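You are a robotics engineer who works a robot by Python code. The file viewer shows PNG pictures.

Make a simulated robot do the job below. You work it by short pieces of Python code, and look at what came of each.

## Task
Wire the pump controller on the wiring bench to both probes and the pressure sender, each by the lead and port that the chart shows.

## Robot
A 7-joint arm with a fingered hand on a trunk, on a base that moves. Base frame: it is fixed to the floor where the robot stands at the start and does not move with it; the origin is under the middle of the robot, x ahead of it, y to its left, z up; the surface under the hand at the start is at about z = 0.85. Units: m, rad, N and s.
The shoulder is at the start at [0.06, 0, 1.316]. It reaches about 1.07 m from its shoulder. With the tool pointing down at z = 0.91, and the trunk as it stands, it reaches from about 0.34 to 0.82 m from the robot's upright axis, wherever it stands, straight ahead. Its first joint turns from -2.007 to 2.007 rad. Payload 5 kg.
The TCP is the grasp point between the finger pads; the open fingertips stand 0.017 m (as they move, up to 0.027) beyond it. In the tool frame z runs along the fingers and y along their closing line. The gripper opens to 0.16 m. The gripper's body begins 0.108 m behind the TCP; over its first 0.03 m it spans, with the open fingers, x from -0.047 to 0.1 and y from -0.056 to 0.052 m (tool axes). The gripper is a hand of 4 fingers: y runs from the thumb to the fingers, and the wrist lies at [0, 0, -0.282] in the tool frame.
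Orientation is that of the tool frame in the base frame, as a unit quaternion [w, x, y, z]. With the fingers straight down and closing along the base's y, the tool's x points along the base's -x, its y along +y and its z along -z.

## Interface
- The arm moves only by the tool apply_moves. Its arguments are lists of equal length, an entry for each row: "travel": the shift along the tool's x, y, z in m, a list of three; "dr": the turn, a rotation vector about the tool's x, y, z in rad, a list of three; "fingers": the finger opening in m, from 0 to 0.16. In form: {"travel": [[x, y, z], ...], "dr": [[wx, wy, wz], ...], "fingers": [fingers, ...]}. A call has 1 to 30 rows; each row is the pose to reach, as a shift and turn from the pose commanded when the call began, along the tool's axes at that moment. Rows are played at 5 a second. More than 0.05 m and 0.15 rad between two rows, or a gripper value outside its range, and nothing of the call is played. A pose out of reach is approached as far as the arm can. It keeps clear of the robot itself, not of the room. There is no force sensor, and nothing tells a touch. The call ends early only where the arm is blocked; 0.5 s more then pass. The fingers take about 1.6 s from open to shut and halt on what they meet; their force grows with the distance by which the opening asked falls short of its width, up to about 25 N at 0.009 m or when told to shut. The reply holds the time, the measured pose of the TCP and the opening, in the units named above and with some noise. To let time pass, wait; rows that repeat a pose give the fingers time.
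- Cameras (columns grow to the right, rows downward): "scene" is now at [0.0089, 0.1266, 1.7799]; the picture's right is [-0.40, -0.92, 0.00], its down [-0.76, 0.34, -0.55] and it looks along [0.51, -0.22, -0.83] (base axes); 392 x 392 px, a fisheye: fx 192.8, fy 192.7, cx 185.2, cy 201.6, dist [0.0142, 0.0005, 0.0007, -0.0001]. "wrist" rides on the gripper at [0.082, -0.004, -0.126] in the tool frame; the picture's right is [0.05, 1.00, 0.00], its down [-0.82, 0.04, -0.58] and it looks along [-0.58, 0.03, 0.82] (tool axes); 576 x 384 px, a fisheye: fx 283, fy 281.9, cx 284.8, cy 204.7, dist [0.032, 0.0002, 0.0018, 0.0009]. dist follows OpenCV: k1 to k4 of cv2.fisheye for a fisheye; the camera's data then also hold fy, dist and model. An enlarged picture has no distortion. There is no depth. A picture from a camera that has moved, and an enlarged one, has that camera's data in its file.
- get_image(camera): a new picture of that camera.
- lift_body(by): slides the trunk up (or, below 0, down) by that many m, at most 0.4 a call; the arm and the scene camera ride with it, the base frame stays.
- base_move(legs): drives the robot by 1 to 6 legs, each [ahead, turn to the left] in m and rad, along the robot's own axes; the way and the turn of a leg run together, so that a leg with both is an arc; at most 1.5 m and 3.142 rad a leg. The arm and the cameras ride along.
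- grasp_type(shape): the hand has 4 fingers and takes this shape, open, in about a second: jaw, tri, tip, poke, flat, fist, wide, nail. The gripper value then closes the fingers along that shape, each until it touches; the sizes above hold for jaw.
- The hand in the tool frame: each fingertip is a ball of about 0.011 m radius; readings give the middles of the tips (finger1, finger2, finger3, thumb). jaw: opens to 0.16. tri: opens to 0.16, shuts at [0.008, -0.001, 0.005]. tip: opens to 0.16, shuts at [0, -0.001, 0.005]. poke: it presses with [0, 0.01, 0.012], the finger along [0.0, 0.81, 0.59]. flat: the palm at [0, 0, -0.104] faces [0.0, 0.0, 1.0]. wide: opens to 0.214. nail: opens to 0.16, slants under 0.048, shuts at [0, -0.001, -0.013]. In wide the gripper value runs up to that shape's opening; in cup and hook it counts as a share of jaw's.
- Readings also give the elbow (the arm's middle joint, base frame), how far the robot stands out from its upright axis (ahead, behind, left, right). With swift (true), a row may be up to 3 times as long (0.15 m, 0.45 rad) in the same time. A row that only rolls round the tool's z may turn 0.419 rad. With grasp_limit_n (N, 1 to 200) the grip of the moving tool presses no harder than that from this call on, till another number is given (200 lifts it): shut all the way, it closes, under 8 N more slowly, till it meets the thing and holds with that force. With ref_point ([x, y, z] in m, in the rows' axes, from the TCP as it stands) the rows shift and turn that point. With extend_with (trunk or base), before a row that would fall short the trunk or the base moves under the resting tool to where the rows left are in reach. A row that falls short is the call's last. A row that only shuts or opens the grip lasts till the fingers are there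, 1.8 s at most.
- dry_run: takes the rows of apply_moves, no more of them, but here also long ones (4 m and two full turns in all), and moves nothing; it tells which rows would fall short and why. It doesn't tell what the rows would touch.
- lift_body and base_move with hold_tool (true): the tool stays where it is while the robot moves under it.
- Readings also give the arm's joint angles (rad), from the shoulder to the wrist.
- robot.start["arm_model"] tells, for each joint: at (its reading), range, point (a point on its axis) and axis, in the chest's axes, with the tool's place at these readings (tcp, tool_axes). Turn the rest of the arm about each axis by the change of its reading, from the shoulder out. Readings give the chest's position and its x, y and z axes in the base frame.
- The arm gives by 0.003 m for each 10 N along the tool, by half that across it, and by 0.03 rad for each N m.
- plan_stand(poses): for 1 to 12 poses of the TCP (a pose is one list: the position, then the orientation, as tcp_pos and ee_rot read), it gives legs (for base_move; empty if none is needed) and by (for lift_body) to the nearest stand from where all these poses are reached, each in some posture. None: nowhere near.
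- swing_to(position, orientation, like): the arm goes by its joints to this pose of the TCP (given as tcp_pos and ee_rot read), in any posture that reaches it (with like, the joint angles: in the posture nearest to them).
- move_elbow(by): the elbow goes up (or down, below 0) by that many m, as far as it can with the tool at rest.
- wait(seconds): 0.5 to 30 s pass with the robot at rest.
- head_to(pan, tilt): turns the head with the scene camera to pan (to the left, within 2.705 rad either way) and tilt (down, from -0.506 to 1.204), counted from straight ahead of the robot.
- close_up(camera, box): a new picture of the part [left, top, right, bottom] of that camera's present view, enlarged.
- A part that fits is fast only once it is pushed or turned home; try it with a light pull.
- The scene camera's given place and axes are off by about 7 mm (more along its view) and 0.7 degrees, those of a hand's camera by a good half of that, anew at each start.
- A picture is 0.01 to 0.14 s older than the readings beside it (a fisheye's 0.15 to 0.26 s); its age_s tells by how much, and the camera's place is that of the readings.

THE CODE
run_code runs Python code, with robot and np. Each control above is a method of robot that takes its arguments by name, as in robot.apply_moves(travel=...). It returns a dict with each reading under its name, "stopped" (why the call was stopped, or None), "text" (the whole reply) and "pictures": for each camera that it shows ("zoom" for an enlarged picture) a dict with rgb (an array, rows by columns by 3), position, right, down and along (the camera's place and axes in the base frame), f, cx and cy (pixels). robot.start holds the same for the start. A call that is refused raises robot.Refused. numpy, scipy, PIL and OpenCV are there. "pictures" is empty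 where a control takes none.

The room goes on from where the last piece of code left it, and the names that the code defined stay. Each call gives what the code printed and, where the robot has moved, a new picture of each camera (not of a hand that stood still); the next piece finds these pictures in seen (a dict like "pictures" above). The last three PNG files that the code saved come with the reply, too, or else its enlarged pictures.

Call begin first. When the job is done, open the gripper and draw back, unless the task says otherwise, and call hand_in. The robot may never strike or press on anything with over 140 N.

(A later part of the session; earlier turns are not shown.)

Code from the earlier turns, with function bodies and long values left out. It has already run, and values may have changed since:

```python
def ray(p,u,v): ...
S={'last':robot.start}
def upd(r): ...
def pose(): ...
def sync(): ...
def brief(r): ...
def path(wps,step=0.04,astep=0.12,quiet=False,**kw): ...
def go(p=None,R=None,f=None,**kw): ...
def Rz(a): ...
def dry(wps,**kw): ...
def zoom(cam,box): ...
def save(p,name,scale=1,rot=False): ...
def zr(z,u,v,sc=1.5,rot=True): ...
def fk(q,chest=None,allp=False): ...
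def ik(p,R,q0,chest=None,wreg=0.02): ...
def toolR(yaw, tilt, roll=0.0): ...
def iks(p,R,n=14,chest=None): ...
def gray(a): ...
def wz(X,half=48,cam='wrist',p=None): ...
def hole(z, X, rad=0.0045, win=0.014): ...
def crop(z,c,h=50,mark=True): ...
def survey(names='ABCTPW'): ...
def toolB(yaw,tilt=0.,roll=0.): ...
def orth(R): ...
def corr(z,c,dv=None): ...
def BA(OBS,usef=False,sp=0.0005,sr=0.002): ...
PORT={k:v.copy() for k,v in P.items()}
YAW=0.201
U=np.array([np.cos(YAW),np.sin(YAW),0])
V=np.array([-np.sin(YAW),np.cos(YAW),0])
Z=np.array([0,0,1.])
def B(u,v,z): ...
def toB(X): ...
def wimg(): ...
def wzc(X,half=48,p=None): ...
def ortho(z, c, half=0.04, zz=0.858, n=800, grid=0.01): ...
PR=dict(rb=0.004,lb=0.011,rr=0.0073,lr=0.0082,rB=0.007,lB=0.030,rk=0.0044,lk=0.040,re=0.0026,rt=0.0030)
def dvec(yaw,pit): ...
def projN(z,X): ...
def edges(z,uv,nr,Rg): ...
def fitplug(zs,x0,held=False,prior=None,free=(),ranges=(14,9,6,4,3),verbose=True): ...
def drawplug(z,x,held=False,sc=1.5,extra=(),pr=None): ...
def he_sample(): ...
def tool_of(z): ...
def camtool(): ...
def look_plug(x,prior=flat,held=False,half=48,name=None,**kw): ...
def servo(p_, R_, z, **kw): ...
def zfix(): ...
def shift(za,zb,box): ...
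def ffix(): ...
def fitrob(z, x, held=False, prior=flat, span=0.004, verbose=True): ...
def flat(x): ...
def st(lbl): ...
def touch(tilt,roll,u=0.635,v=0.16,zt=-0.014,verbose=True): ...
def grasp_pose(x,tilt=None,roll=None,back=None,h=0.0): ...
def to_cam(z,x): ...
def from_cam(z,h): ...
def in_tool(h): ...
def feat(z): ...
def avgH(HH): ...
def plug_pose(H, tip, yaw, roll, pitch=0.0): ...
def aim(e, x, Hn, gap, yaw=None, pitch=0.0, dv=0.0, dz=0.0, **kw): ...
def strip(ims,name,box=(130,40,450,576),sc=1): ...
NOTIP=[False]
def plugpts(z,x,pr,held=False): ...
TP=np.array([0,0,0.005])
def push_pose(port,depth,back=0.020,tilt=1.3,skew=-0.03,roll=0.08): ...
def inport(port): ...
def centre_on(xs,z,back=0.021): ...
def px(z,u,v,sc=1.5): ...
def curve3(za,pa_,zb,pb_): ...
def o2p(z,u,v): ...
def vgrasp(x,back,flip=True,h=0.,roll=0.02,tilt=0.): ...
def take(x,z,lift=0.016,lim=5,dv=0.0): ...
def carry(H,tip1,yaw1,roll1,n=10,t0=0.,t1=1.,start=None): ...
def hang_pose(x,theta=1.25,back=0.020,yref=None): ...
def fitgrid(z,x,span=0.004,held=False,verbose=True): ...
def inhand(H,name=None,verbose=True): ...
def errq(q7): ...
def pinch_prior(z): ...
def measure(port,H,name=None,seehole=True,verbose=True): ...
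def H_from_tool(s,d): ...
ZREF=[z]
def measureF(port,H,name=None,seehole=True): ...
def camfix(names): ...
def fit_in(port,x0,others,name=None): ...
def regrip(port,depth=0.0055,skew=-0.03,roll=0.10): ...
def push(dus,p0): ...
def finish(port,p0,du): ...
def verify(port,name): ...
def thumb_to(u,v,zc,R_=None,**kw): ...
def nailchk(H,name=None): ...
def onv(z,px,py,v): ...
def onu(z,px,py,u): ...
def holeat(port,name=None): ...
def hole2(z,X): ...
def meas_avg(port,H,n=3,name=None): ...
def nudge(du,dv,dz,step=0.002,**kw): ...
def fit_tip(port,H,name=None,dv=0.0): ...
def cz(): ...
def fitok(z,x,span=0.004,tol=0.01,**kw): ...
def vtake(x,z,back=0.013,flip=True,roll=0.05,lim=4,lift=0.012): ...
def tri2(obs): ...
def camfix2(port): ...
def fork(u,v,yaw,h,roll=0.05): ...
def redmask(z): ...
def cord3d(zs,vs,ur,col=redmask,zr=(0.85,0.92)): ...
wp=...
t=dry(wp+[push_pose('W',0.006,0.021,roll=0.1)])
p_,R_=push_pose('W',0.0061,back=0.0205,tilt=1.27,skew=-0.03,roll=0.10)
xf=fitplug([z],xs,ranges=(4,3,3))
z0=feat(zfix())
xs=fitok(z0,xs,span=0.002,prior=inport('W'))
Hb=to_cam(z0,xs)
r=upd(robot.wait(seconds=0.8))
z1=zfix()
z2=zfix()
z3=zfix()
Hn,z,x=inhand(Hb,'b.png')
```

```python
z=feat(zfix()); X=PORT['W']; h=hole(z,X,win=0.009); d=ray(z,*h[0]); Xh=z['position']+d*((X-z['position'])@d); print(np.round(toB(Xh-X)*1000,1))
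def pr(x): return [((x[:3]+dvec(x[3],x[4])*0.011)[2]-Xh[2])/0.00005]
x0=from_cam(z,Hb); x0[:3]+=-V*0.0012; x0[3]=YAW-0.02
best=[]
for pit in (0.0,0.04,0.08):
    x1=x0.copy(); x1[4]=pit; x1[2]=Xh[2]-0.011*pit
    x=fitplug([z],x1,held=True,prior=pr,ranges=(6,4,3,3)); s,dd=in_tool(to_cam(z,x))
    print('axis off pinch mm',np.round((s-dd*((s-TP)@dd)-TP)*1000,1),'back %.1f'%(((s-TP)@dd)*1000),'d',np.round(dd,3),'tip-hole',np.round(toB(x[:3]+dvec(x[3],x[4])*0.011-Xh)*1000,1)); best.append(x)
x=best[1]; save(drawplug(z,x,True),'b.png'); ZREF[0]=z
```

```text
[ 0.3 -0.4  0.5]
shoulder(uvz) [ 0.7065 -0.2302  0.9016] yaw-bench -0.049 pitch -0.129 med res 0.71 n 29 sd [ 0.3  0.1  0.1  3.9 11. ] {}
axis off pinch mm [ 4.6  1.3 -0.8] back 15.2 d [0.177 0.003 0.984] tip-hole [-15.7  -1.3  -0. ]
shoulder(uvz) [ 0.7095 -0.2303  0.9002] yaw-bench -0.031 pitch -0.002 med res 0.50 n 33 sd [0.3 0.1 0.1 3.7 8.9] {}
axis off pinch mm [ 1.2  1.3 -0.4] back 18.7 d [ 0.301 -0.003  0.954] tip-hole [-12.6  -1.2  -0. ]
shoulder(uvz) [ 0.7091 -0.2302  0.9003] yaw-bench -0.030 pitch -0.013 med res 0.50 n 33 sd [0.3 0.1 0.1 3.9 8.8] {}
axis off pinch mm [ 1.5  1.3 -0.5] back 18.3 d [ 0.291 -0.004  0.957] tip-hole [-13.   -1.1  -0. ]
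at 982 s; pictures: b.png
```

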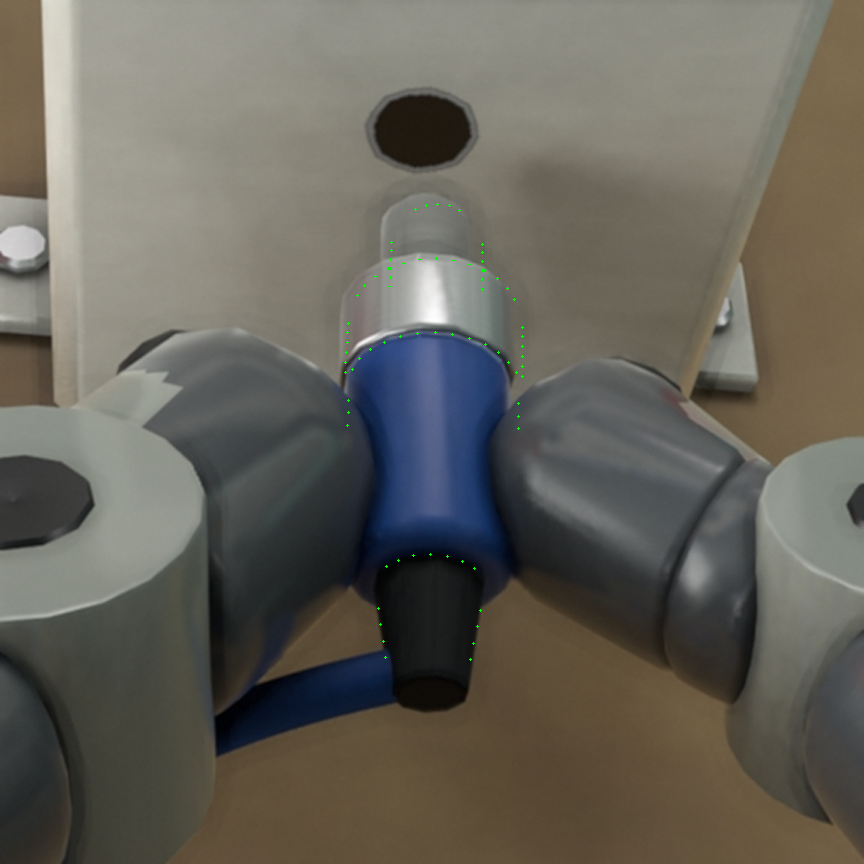

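```python
print(PR)
cands=[]
for pit in (0.03,0.06,0.09,0.12):
  for du in (0.0005,0.0015,0.0025):
    x1=best[1].copy(); x1[:3]+=V*0.0006+U*du; x1[4]=pit; x1[2]=Xh[2]-0.011*pit
    uv,nr,K=plugpts(z,x1,PR,True); print(pit,du,{k:np.round(uv[K==k][:,1].min()*1.5) for k in np.unique(K)})
```

```text
{'rb': 0.004, 'lb': 0.01092, 'rr': 0.00742, 'lr': 0.0084, 'rB': 0.007, 'lB': 0.0284, 'rk': 0.00427, 'lk': 0.04, 're': 0.00272, 'rt': 0.003}
0.03 0.0005 {np.str_('barrel'): np.float64(237.0), np.str_('body'): np.float64(399.0), np.str_('boot'): np.float64(559.0), np.str_('bs'): np.float64(611.0), np.str_('front'): np.float64(258.0), np.str_('rear'): np.float64(334.0), np.str_('ring'): np.float64(320.0), np.str_('tip'): np.float64(199.0)}
0.03 0.0015 {np.str_('barrel'): np.float64(229.0), np.str_('body'): np.float64(390.0), np.str_('boot'): np.float64(549.0), np.str_('bs'): np.float64(600.0), np.str_('front'): np.float64(250.0), np.str_('rear'): np.float64(325.0), np.str_('ring'): np.float64(312.0), np.str_('tip'): np.float64(192.0)}
0.03 0.0025 {np.str_('barrel'): np.float64(221.0), np.str_('body'): np.float64(381.0), np.str_('boot'): np.float64(538.0), np.str_('bs'): np.float64(590.0), np.str_('front'): np.float64(241.0), np.str_('rear'): np.float64(316.0), np.str_('ring'): np.float64(303.0), np.str_('tip'): np.float64(184.0)}
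0.06 0.0005 {np.str_('barrel'): np.float64(237.0), np.str_('body'): np.float64(403.0), np.str_('boot'): np.float64(569.0), np.str_('bs'): np.float64(619.0), np.str_('front'): np.float64(263.0), np.str_('rear'): np.float64(341.0), np.str_('ring'): np.float64(323.0), np.str_('tip'): np.float64(200.0)}
0.06 0.0015 {np.str_('barrel'): np.float64(229.0), np.str_('body'): np.float64(394.0), np.str_('boot'): np.float64(559.0), np.str_('bs'): np.float64(609.0), np.str_('front'): np.float64(254.0), np.str_('rear'): np.float64(332.0), np.str_('ring'): np.float64(314.0), np.str_('tip'): np.float64(192.0)}
0.06 0.0025 {np.str_('barrel'): np.float64(221.0), np.str_('body'): np.float64(385.0), np.str_('boot'): np.float64(548.0), np.str_('bs'): np.float64(598.0), np.str_('front'): np.float64(246.0), np.str_('rear'): np.float64(323.0), np.str_('ring'): np.float64(306.0), np.str_('tip'): np.float64(185.0)}
0.09 0.0005 {np.str_('barrel'): np.float64(238.0), np.str_('body'): np.float64(408.0), np.str_('boot'): np.float64(579.0), np.str_('bs'): np.float64(628.0), np.str_('front'): np.float64(268.0), np.str_('rear'): np.float64(348.0), np.str_('ring'): np.float64(326.0), np.str_('tip'): np.float64(201.0)}
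0.09 0.0015 {np.str_('barrel'): np.float64(230.0), np.str_('body'): np.float64(399.0), np.str_('boot'): np.float64(568.0), np.str_('bs'): np.float64(617.0), np.str_('front'): np.float64(259.0), np.str_('rear'): np.float64(338.0), np.str_('ring'): np.float64(317.0), np.str_('tip'): np.float64(193.0)}
0.09 0.0025 {np.str_('barrel'): np.float64(222.0), np.str_('body'): np.float64(390.0), np.str_('boot'): np.float64(558.0), np.str_('bs'): np.float64(606.0), np.str_('front'): np.float64(251.0), np.str_('rear'): np.float64(329.0), np.str_('ring'): np.float64(308.0), np.str_('tip'): np.float64(186.0)}
0.12 0.0005 {np.str_('barrel'): np.float64(238.0), np.str_('body'): np.float64(412.0), np.str_('boot'): np.float64(588.0), np.str_('bs'): np.float64(635.0), np.str_('front'): np.float64(273.0), np.str_('rear'): np.float64(354.0), np.str_('ring'): np.float64(328.0), np.str_('tip'): np.float64(202.0)}
0.12 0.0015 {np.str_('barrel'): np.float64(230.0), np.str_('body'): np.float64(403.0), np.str_('boot'): np.float64(578.0), np.str_('bs'): np.float64(625.0), np.str_('front'): np.float64(264.0), np.str_('rear'): np.float64(345.0), np.str_('ring'): np.float64(320.0), np.str_('tip'): np.float64(194.0)}
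0.12 0.0025 {np.str_('barrel'): np.float64(222.0), np.str_('body'): np.float64(394.0), np.str_('boot'): np.float64(567.0), np.str_('bs'): np.float64(614.0), np.str_('front'): np.float64(255.0), np.str_('rear'): np.float64(336.0), np.str_('ring'): np.float64(311.0), np.str_('tip'): np.float64(187.0)}
at 982 s; pictures: none, as the robot has not moved
```

```python
x=best[1].copy(); x[:3]+=V*0.0006+U*0.0013; x[4]=0.05; x[2]=Xh[2]-0.011*0.05
Hb=to_cam(z,x); s,dd=in_tool(Hb); print('axis off pinch mm',np.round((s-dd*((s-TP)@dd)-TP)*1000,1),'back %.1f'%(((s-TP)@dd)*1000),'d',np.round(dd,3))
save(drawplug(z,x,True),'b.png')
pc,Rc=S['cmd']; Rm=toolR(YAW,0.85,0.05)
wp=[(B(0.66,-0.225,0.94),Rc),(B(0.63,-0.16,1.01),Rm),(B(0.63,-0.09,1.08),Rm)]
t=dry(wp); print(t); assert 'every row' in t
path(wp[:2],step=0.015,astep=0.08); upd(robot.wait(seconds=0.5)); za=wimg()
path(wp[2:],step=0.015); r=upd(robot.wait(seconds=0.6)); zb=wimg(); print(r['width'],r['joint angles'])
save(np.vstack([za['rgb'],zb['rgb']]),'w0.png',1.6)
```

```text
axis off pinch mm [-0.2  0.5  0.1] back 20.0 d [0.35  0.002 0.937]
every row is in reach
fingertips at the last pose, as now bent (base frame): [[0.677, -0.049, 1.104], [0.644, 0.024, 1.076], [0.638, -0.06, 1.059], [0.635, 0.054, 1.076]]
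t 988.5 pos [ 0.6495 -0.0314  1.0084] err(mm) [ 0.2 -0.4 -1.6] rot err [-0.005  0.003 -0.003] w 0.0062 stopped None
t 992.2 pos [0.6364 0.0374 1.0786] err(mm) [ 1.1 -0.2 -1.4] rot err [-0.005  0.003 -0.003] w 0.0062 stopped None
0.0062 [-0.866, 0.71, -0.934, 2.367, -0.391, -0.878, 2.601]
at 994 s; pictures: scene, wrist, b.png, w0.png
```

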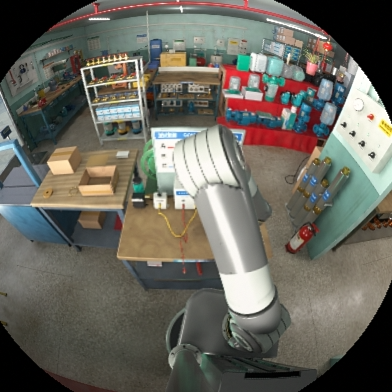

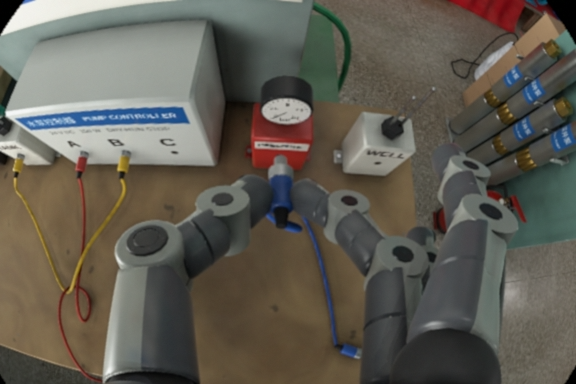

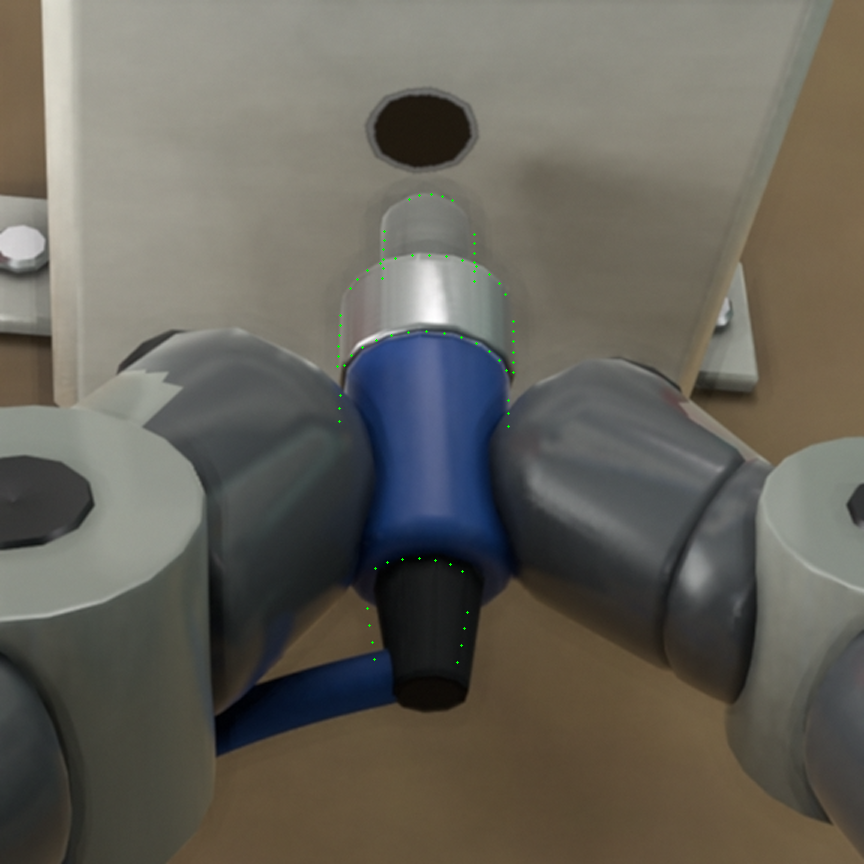

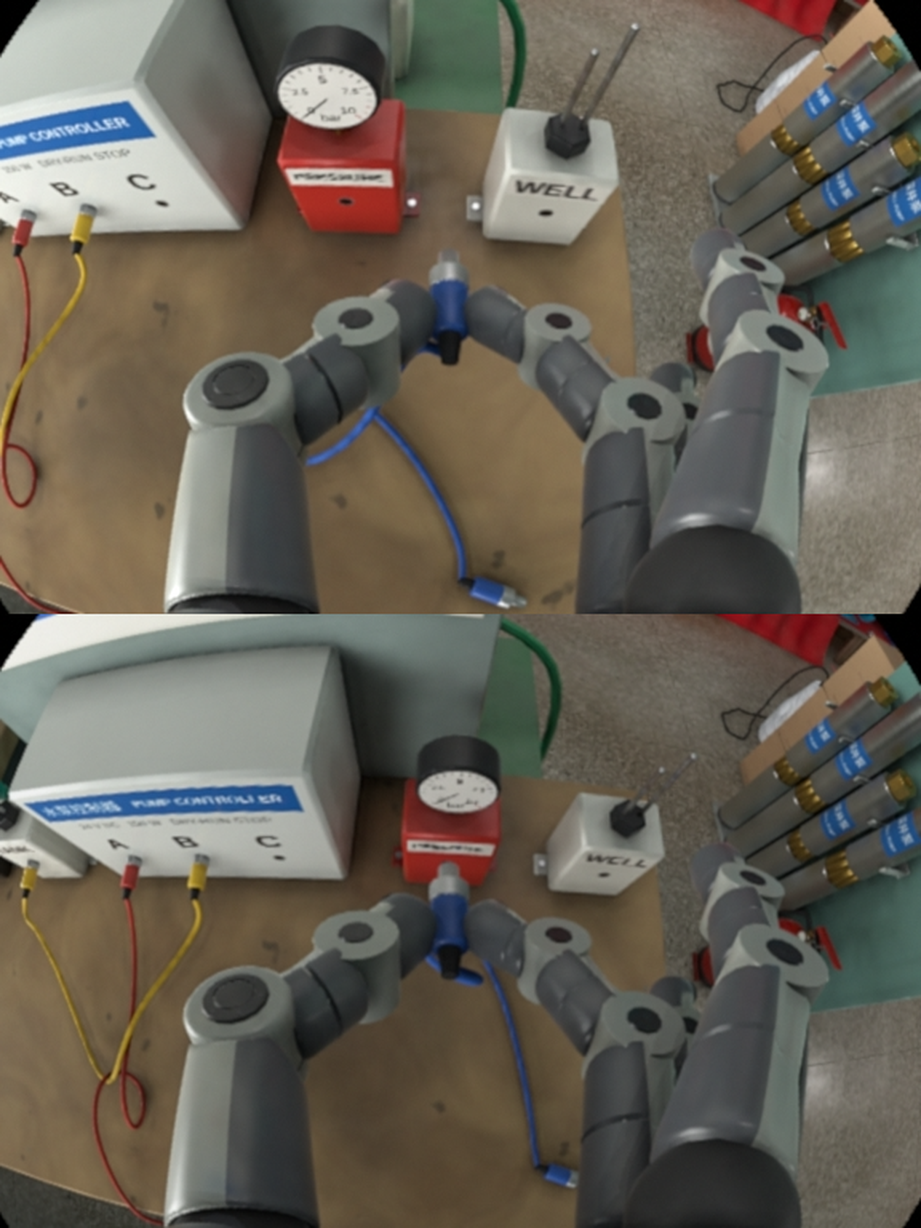

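```python
s,dd=in_tool(Hb); Hb=H_from_tool(s+np.array([0,-0.0001,0]),dd+np.array([0,-0.022,0]))
wp=[(B(0.64,0.02,1.06),toolR(YAW,0.95,0.05)),plug_pose(Hb,B(0.695,0.036,0.95),YAW,0.10),plug_pose(Hb,B(0.712,0.036,0.901),YAW,0.10)]
t=dry(wp); print(t); assert 'every row' in t
path(wp[:1],step=0.015,astep=0.08); upd(robot.wait(seconds=0.5)); za=wimg()
path(wp[1:2],step=0.015,astep=0.08); r=upd(robot.wait(seconds=0.6)); zb=wimg(); print(r['width'],r['joint angles'])
save(np.vstack([za['rgb'],zb['rgb']]),'w0.png',1.6)
```

```text
every row is in reach
fingertips at the last pose, as now bent (base frame): [[0.687, 0.084, 0.938], [0.665, 0.157, 0.902], [0.666, 0.074, 0.883], [0.656, 0.187, 0.9]]
t 1000.4 pos [0.6237 0.1464 1.0589] err(mm) [ 0.6 -1.  -1.1] rot err [-0.005  0.002 -0.004] w 0.0062 stopped None
t 1004.2 pos [0.6371 0.1656 0.9505] err(mm) [-1.6 -2.4 -1.4] rot err [-0.002 -0.001 -0.003] w 0.0062 stopped None
0.0062 [-1.117, 1.326, -0.646, 2.203, 0.763, -1.34, 2.59]
at 1006 s; pictures: scene, wrist, w0.png
```

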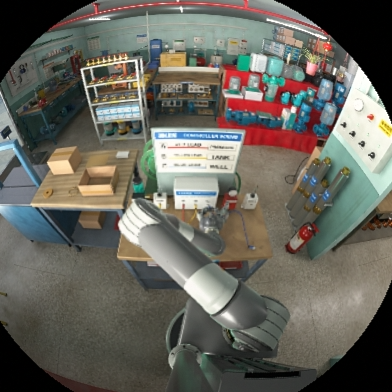

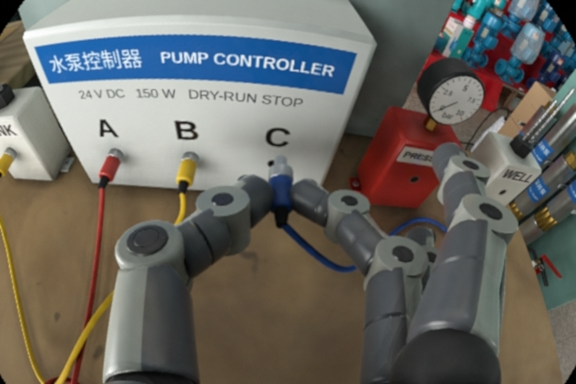

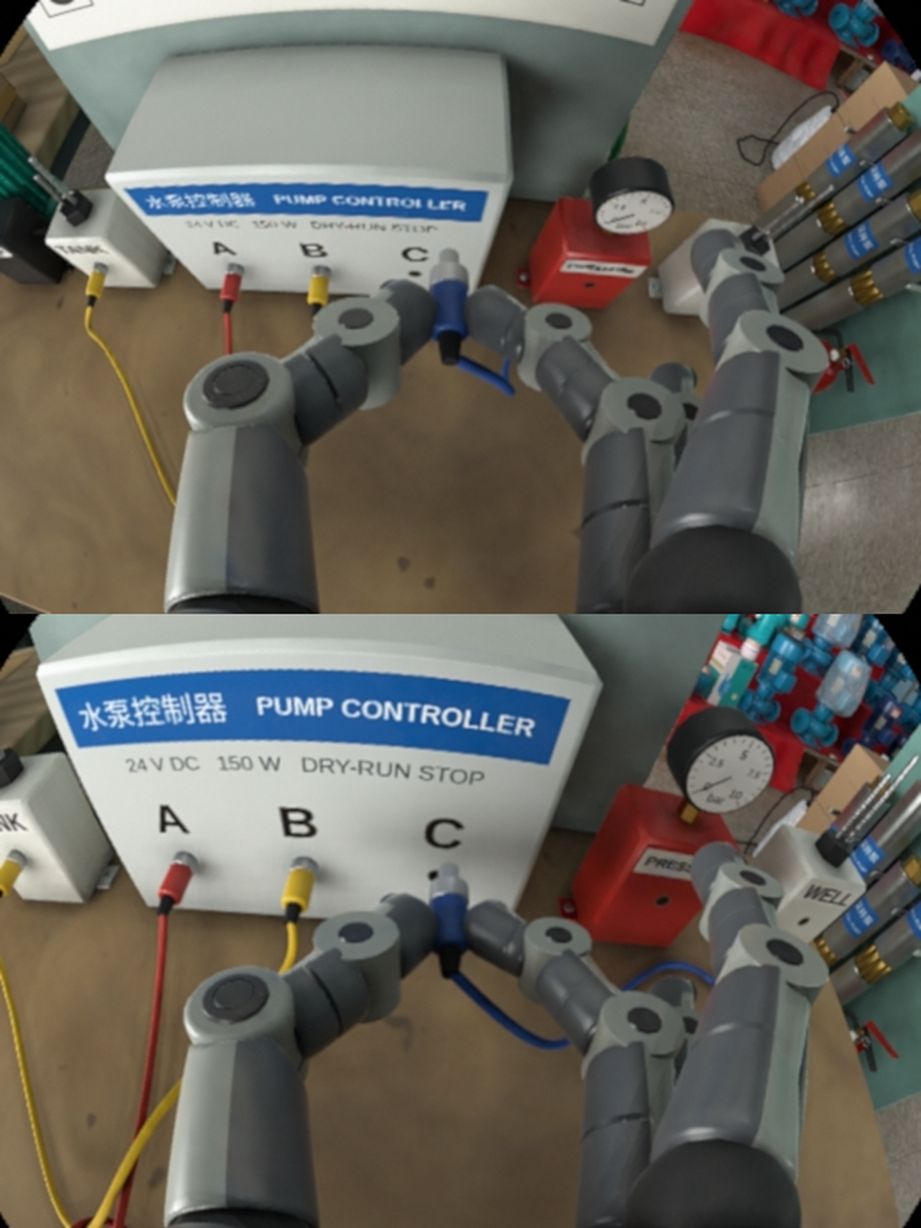

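```python
path(wp[2:],step=0.01); r=upd(robot.wait(seconds=0.6)); print(r['width'])
e,x,z=measureF('C',Hb,'b.png')
aim(e,x,Hb,0.009,yaw=0.0,step=0.005)
e,x,z=measureF('C',Hb,'a.png'); save(wimg(),'w0.png',2)
```

```text
t 1011.6 pos [0.6553 0.1704 0.9015] err(mm) [-0.  -1.  -1.4] rot err [-0.002 -0.001 -0.   ] w 0.0062 stopped None
0.0062
tip-hole mm (u,v,z) [-22.04  -0.2   -0.77] yaw -0.000 pitch 0.001 cam shift [0.9 0.3 1. ] cmd [0.6764 0.0371 0.9029] plug px shift (-1, -1, 0.79) (1, -2, 0.74)
tip-hole mm (u,v,z) [-7.43  1.09 -0.18] yaw 0.000 pitch -0.000 cam shift [ 1.  -0.2  1.1] cmd [0.6894 0.0373 0.9037] plug px shift (-1, -1, 0.81) (1, -2, 0.74)
at 1018 s; pictures: scene, wrist, b.png, a.png, w0.png
```

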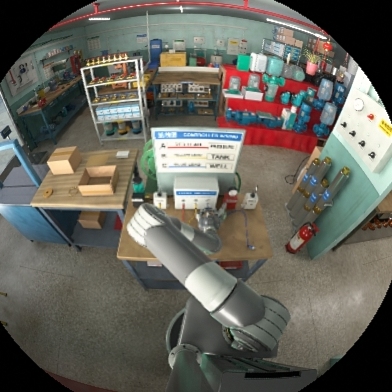

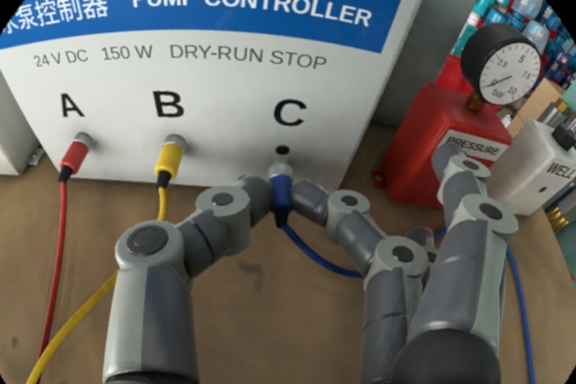

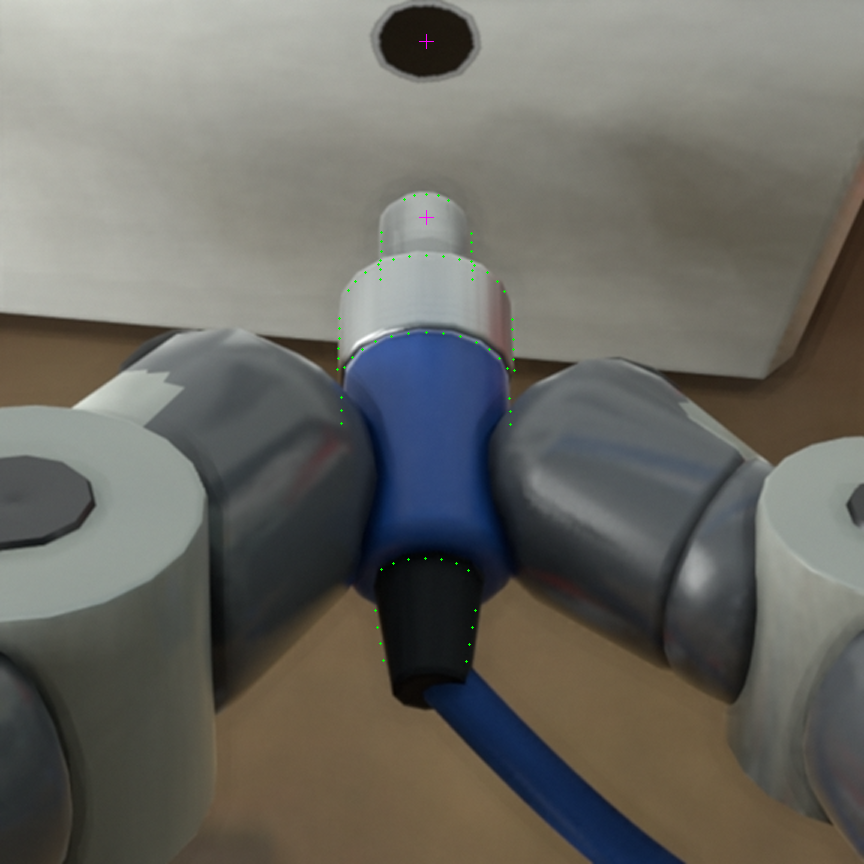

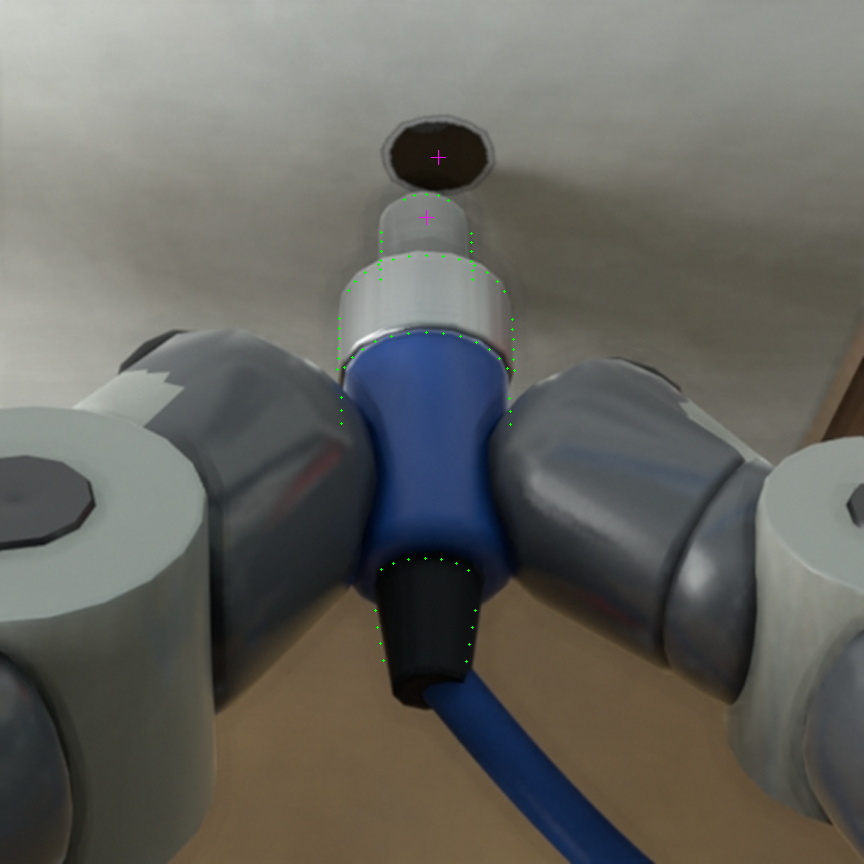

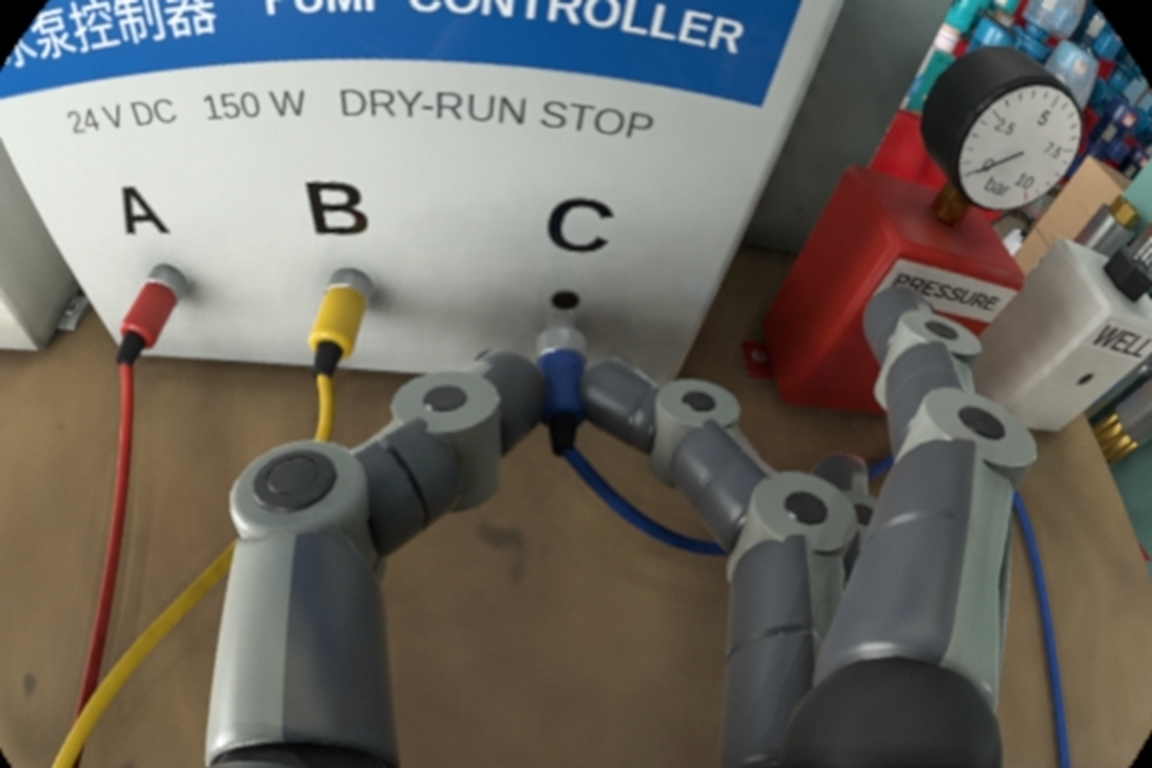

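```python
ZREF[0]=z
nudge(4.0,-1.0,0.0,step=0.002)
e,x,z=measureF('C',Hb,'a.png',seehole=False); sh=camfix2('P'); print('shift by P',None if sh is None else np.round(toB(sh)*1000,1))
```

```text
tip-hole mm (u,v,z) [-4.24 -0.68  1.21] yaw 0.001 pitch -0.001 cam shift [0. 0. 0.] cmd [0.6934 0.0363 0.9037] plug px shift (0, 0, 1.0) (0, 0, 1.0)
shift by P None
at 1027 s; pictures: scene, wrist, a.png
```

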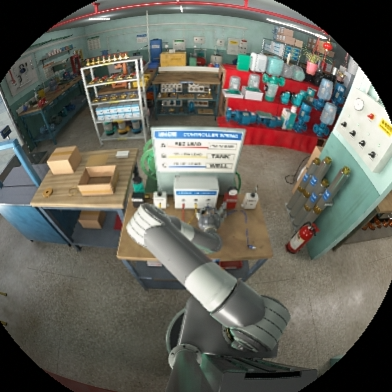

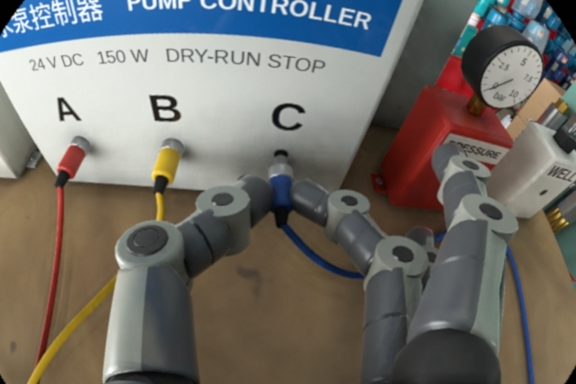

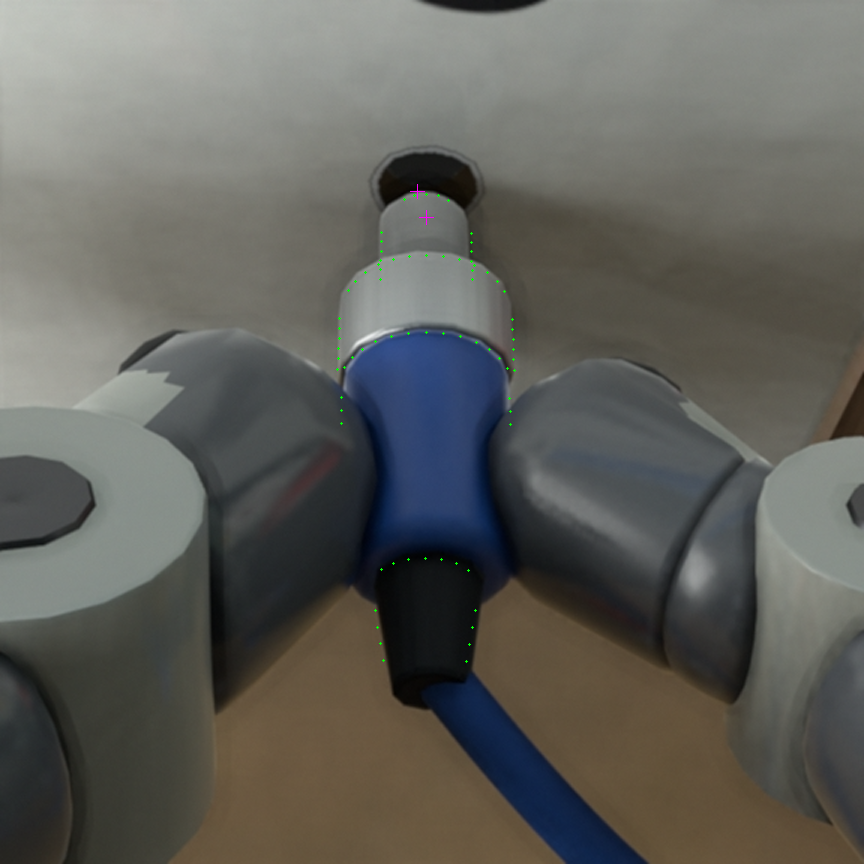

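```python
z0=z
def pshift(zq): return shift(ZREF[0],zq,(250,200,325,235)),shift(ZREF[0],zq,(245,350,330,440))
nudge(3.0,-0.3,-0.4,step=0.0015); z1=zfix(); print(pshift(z1))
nudge(2.2,0,0,step=0.001); z2=zfix(); print(pshift(z2))
for zq in (z0,z1,z2): print(np.round(toB(tool_of(zq)[0]),4))
print(S['last']['width'],toB(S['cmd'][0]),toB(pose()[0]))
strip([z0,z1,z2],'a.png',box=(100,60,476,556),sc=1.3)
```

```text
((0, 0, 0.99), (0, 0, 1.0))
((1, 1, 0.99), (0, 1, 1.0))
[0.6929 0.0364 0.903 ]
[0.6951 0.0374 0.9025]
[0.697  0.0382 0.9034]
0.0062 [0.6986 0.036  0.9033] [0.6976 0.0366 0.9032]
at 1036 s; pictures: scene, wrist, a.png
```

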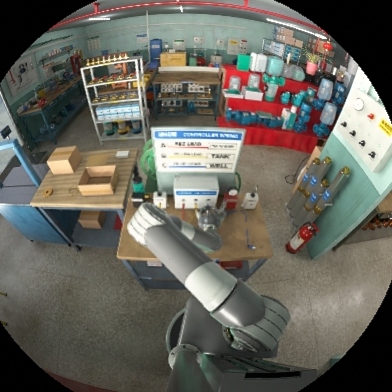

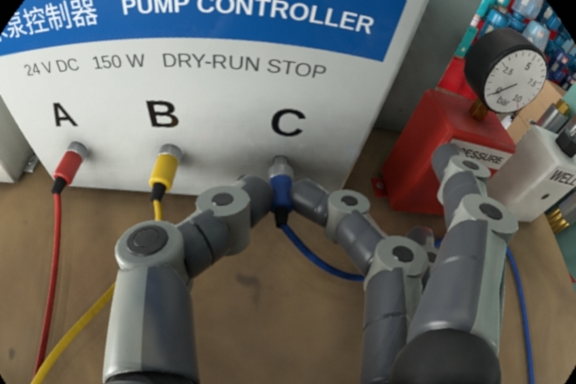

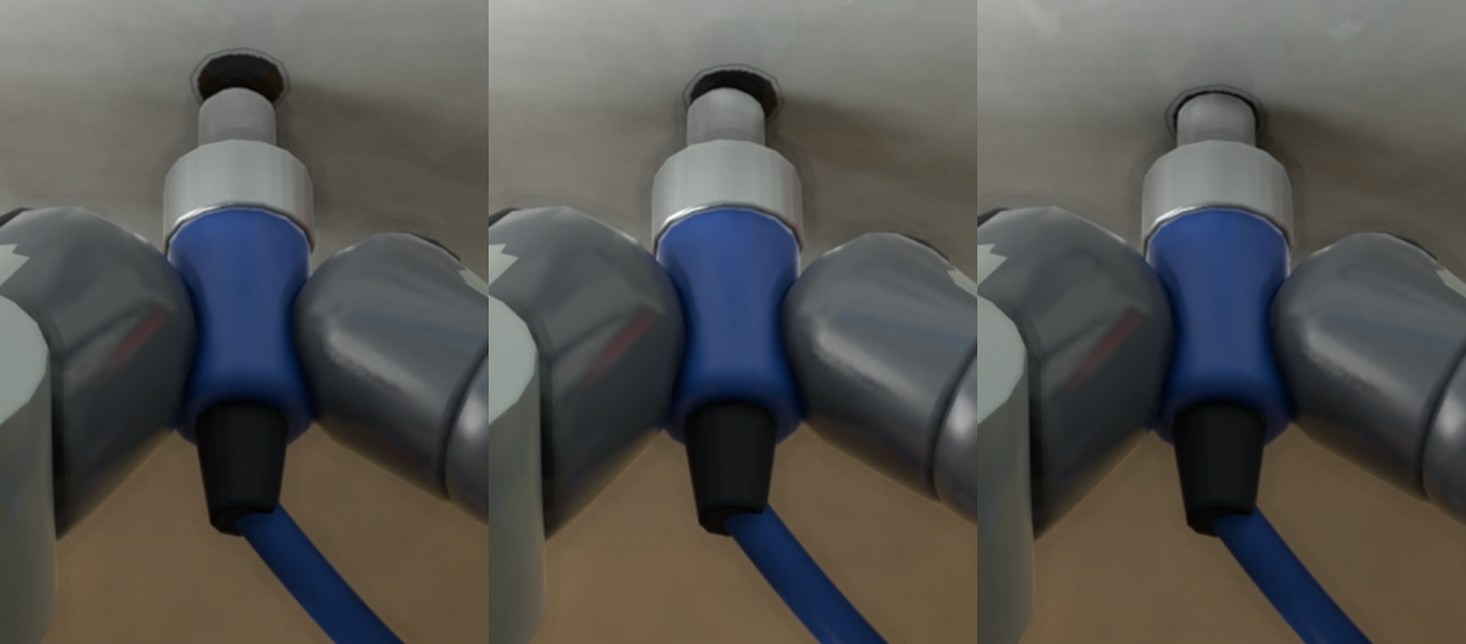

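```python
z0=z2
nudge(2.6,-0.1,-0.2,step=0.001,grasp_limit_n=20); z1=zfix(); print(pshift(z1))
nudge(2.6,0,0,step=0.001); z2=zfix(); print(pshift(z2))
for zq in (z0,z1,z2): print(np.round(toB(tool_of(zq)[0]),4))
print(S['last']['width'],toB(S['cmd'][0]),toB(pose()[0]))
strip([z0,z1,z2],'a.png',box=(100,60,476,556),sc=1.3)
x=from_cam(z2,Hb); print(toB(x[:3]+dvec(x[3],x[4])*0.011-PORT['C'])*1000)
```

```text
((2, 2, 0.99), (3, 4, 0.99))
((2, 4, 0.98), (4, 5, 0.99))
[0.697  0.0382 0.9034]
[0.699  0.036  0.9022]
[0.7021 0.0368 0.9018]
0.0067 [0.7038 0.0359 0.9031] [0.7022 0.0355 0.9035]
[ 4.96   -0.2958 -0.0566]
at 1045 s; pictures: scene, wrist, a.png
```

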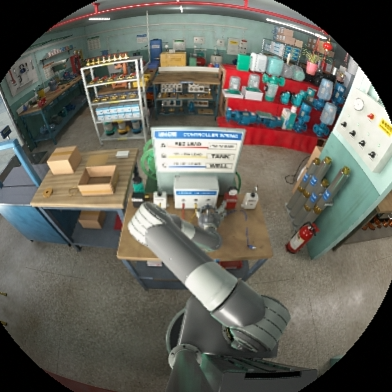

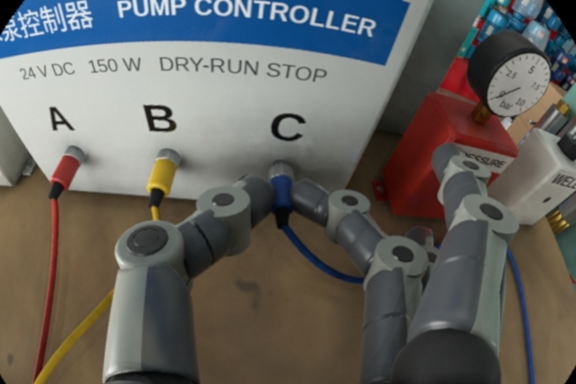

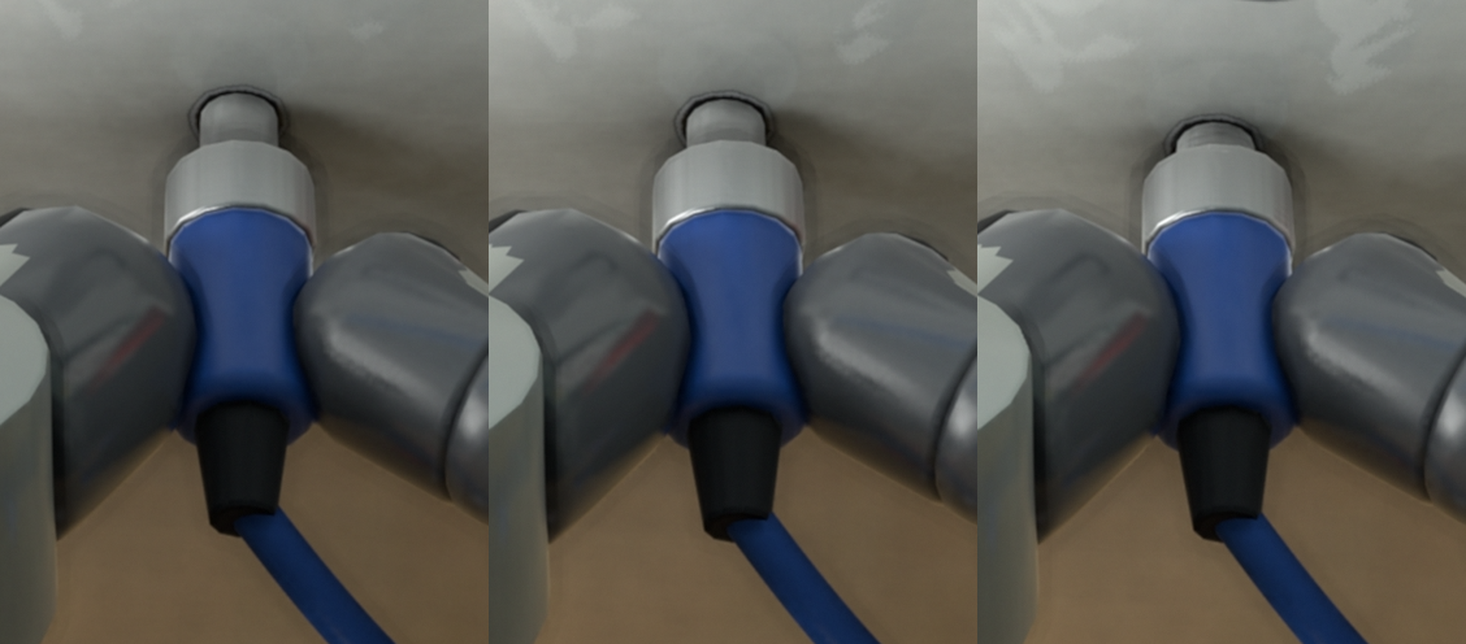

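```python
nudge(1.4,0,0,step=0.001)
nudge(-1.0,0,0,step=0.001)
def regrip_open(port,depth,skew=-0.03,roll=0.10,tilt=1.3):
    go(f=0.024,quiet=True,grasp_limit_n=200); upd(robot.wait(seconds=0.6))
    p_,R_=push_pose(port,depth,back=0.021,tilt=tilt,skew=skew,roll=roll)
    go(p_,R_,step=0.004,astep=0.04,quiet=True); upd(robot.wait(seconds=0.5))
    return look_in(port,depth)
def look_in(port,depth,name='a.png'):
    xs=np.r_[PORT[port]+U*(depth-0.011),YAW,0]; NOTIP[0]=True
    z=feat(zfix()); xs=fitok(z,xs,prior=inport(port),span=0.003); NOTIP[0]=False
    d=centre_on(xs,z); print('centre',np.round(toB(d)*1000,1),'cmd',toB(S['cmd'][0]),'cam',toB(tool_of(z)[0])); save(drawplug(z,xs,False),name)
    return xs,d,z
xs,d,z=regrip_open('C',0.006)
```

```text
shoulder(uvz) [0.7288 0.0356 0.8999] yaw-bench 0.024 pitch -0.000 med res 0.58 n 54 sd [0.1 0.1 0.1 2.9 1. ] {}
centre [ 0.2 -1.8 -0.5] cmd [0.702  0.0363 0.9012] cam [0.7028 0.0372 0.9017]
at 1059 s; pictures: scene, wrist, a.png
```

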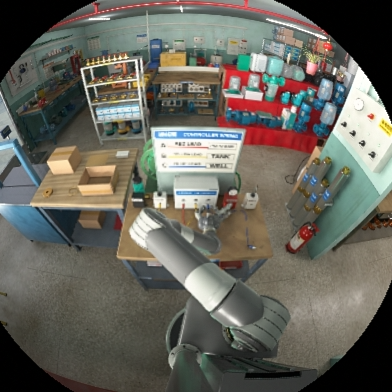

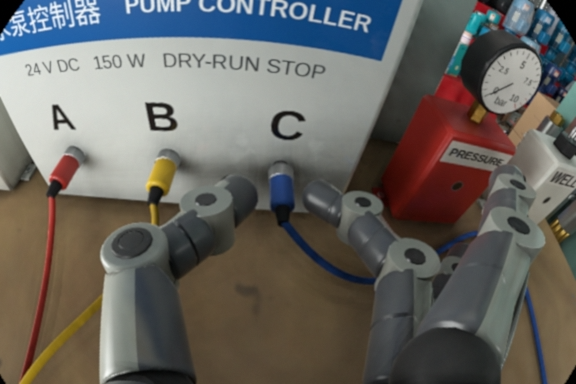

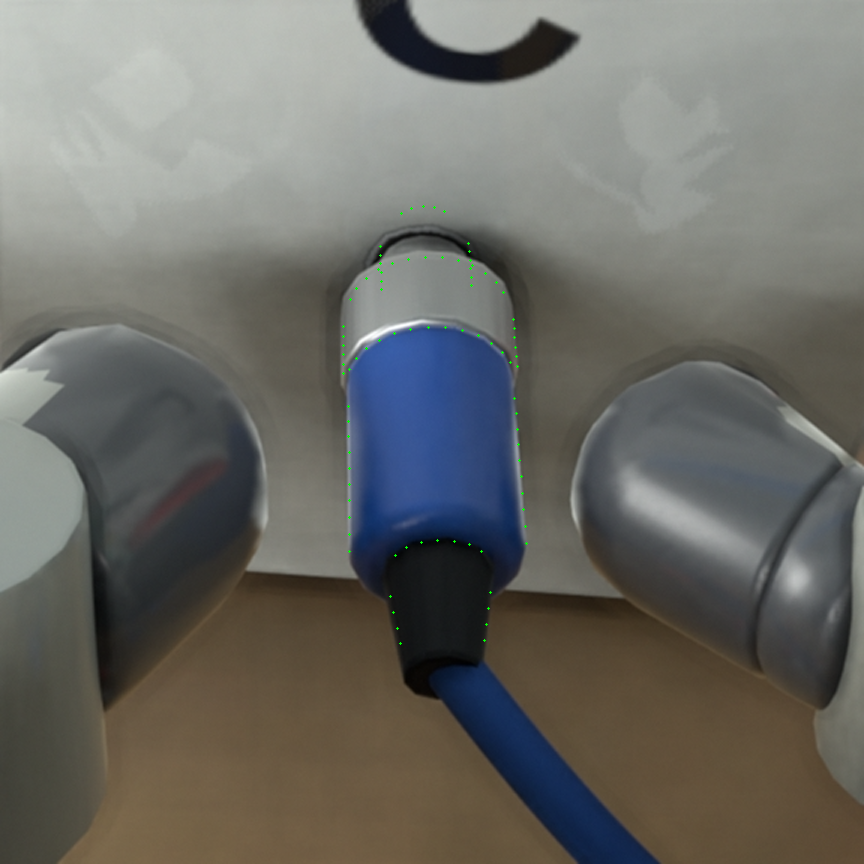

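```python
nudge(0,0,-0.3); z0=zfix()
r=go(f=0.0,grasp_limit_n=200,quiet=True); r=upd(robot.wait(seconds=0.8)); print(r['width'],r['fingertips']); z1=zfix()
p0=S['cmd'][0].copy(); ims=[z0,z1]+push([0.006,0.0095],p0)
strip(ims,'a.png',box=(130,60,450,556),sc=1.2)
```

```text
0.009 [[0.03, 0.1006, 0.0029], [-0.0003, 0.014, 0.006], [-0.0298, 0.1061, -0.0003], [0.0, -0.016, 0.0025]]
0.006 cam [0.7035 0.0372 0.9001] meas [0.7036 0.0361 0.8998] cmd [0.708  0.0363 0.9009] 0.0095
0.0095 cam [0.7067 0.0369 0.9004] meas [0.7052 0.0349 0.9011] cmd [0.7115 0.0363 0.9009] 0.0097
at 1074 s; pictures: scene, wrist, a.png
```

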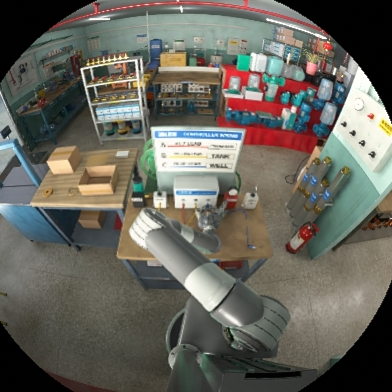

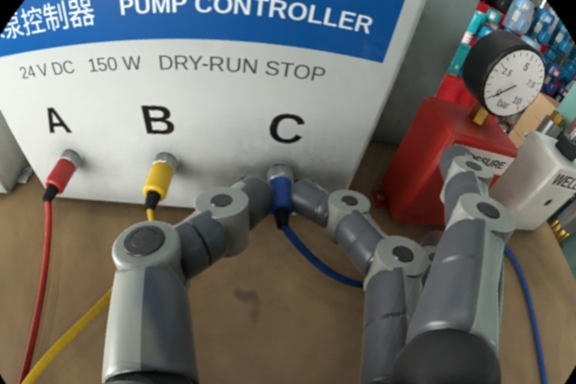

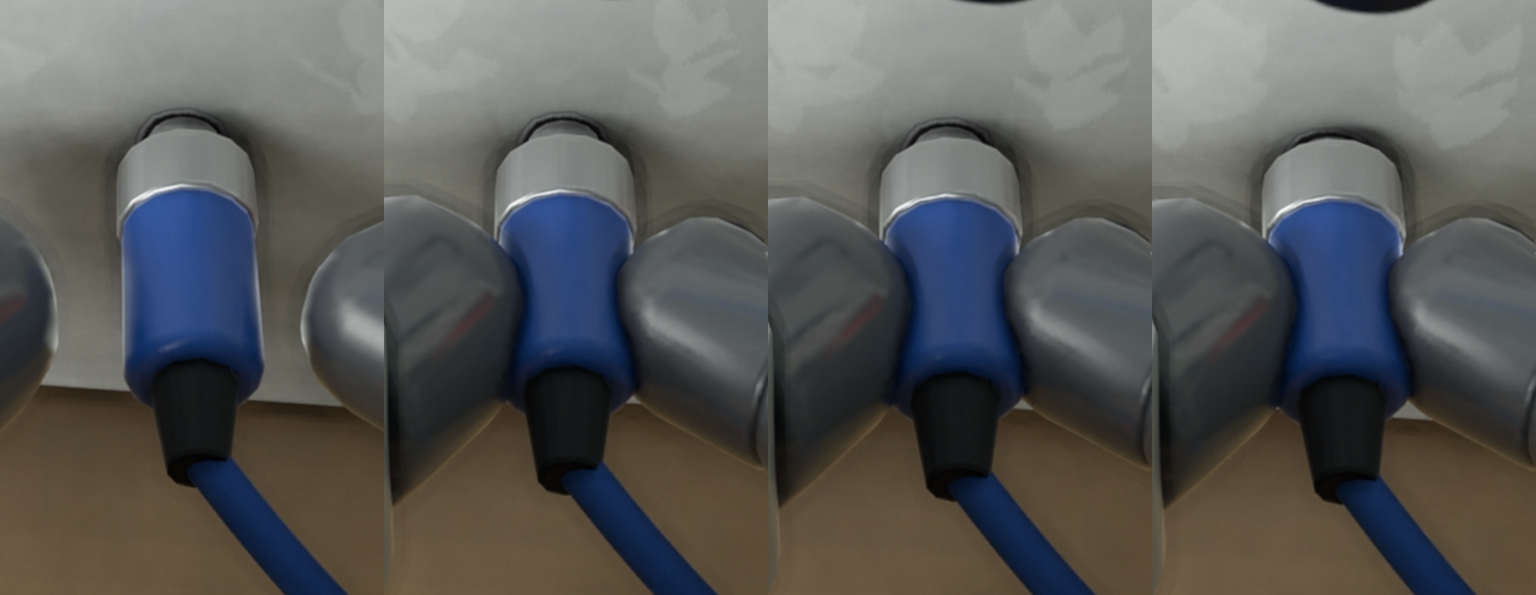

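```python
p0=p0+V*0.0005+Z*0.0004
ims=[ims[-1]]+push([0.0118],p0)
strip(ims,'a.png',box=(130,60,450,556),sc=1.2)
```

```text
0.0118 cam [0.7083 0.0374 0.9004] meas [0.7093 0.0358 0.9004] cmd [0.7138 0.0368 0.9013] 0.0098
at 1080 s; pictures: scene, wrist, a.png
```

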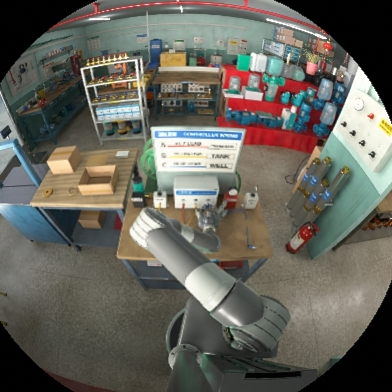

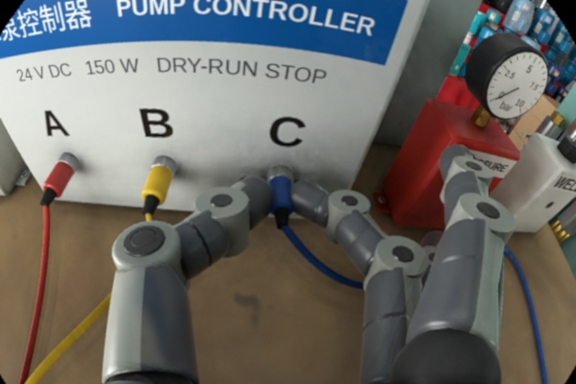

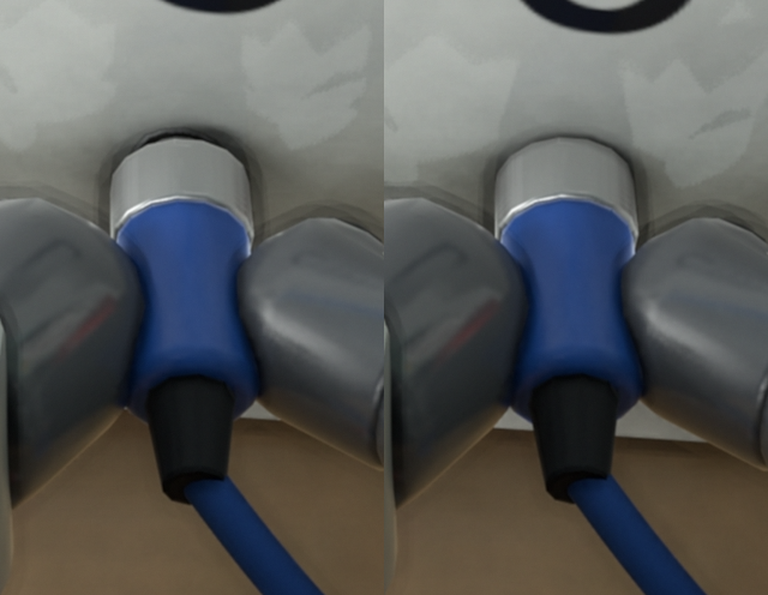

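```python
ims=finish('C',p0,0.0132); strip(ims,'a.png',box=(130,60,450,556),sc=1.2)
verify('C','b.png'); save(wimg(),'w0.png',2); print(S['last']['joint angles'])
```

```text
0.0132 cam [0.7091 0.0364 0.9001] meas [0.7101 0.0349 0.9015] cmd [0.7152 0.0368 0.9013] 0.0098
0.004786949626538363 cam [0.709  0.0364 0.9003] meas [0.7095 0.0346 0.9009] cmd [0.7068 0.0368 0.9013] 0.0094
shoulder(uvz) [0.7323 0.0359 0.8999] yaw-bench 0.009 pitch 0.000 med res 0.30 n 58 sd [0.  0.1 0.  2.8 1. ] {}
[-0.911, 0.901, -0.632, 2.149, -0.22, -0.614, 2.58]
at 1104 s; pictures: scene, wrist, a.png, b.png, w0.png
```

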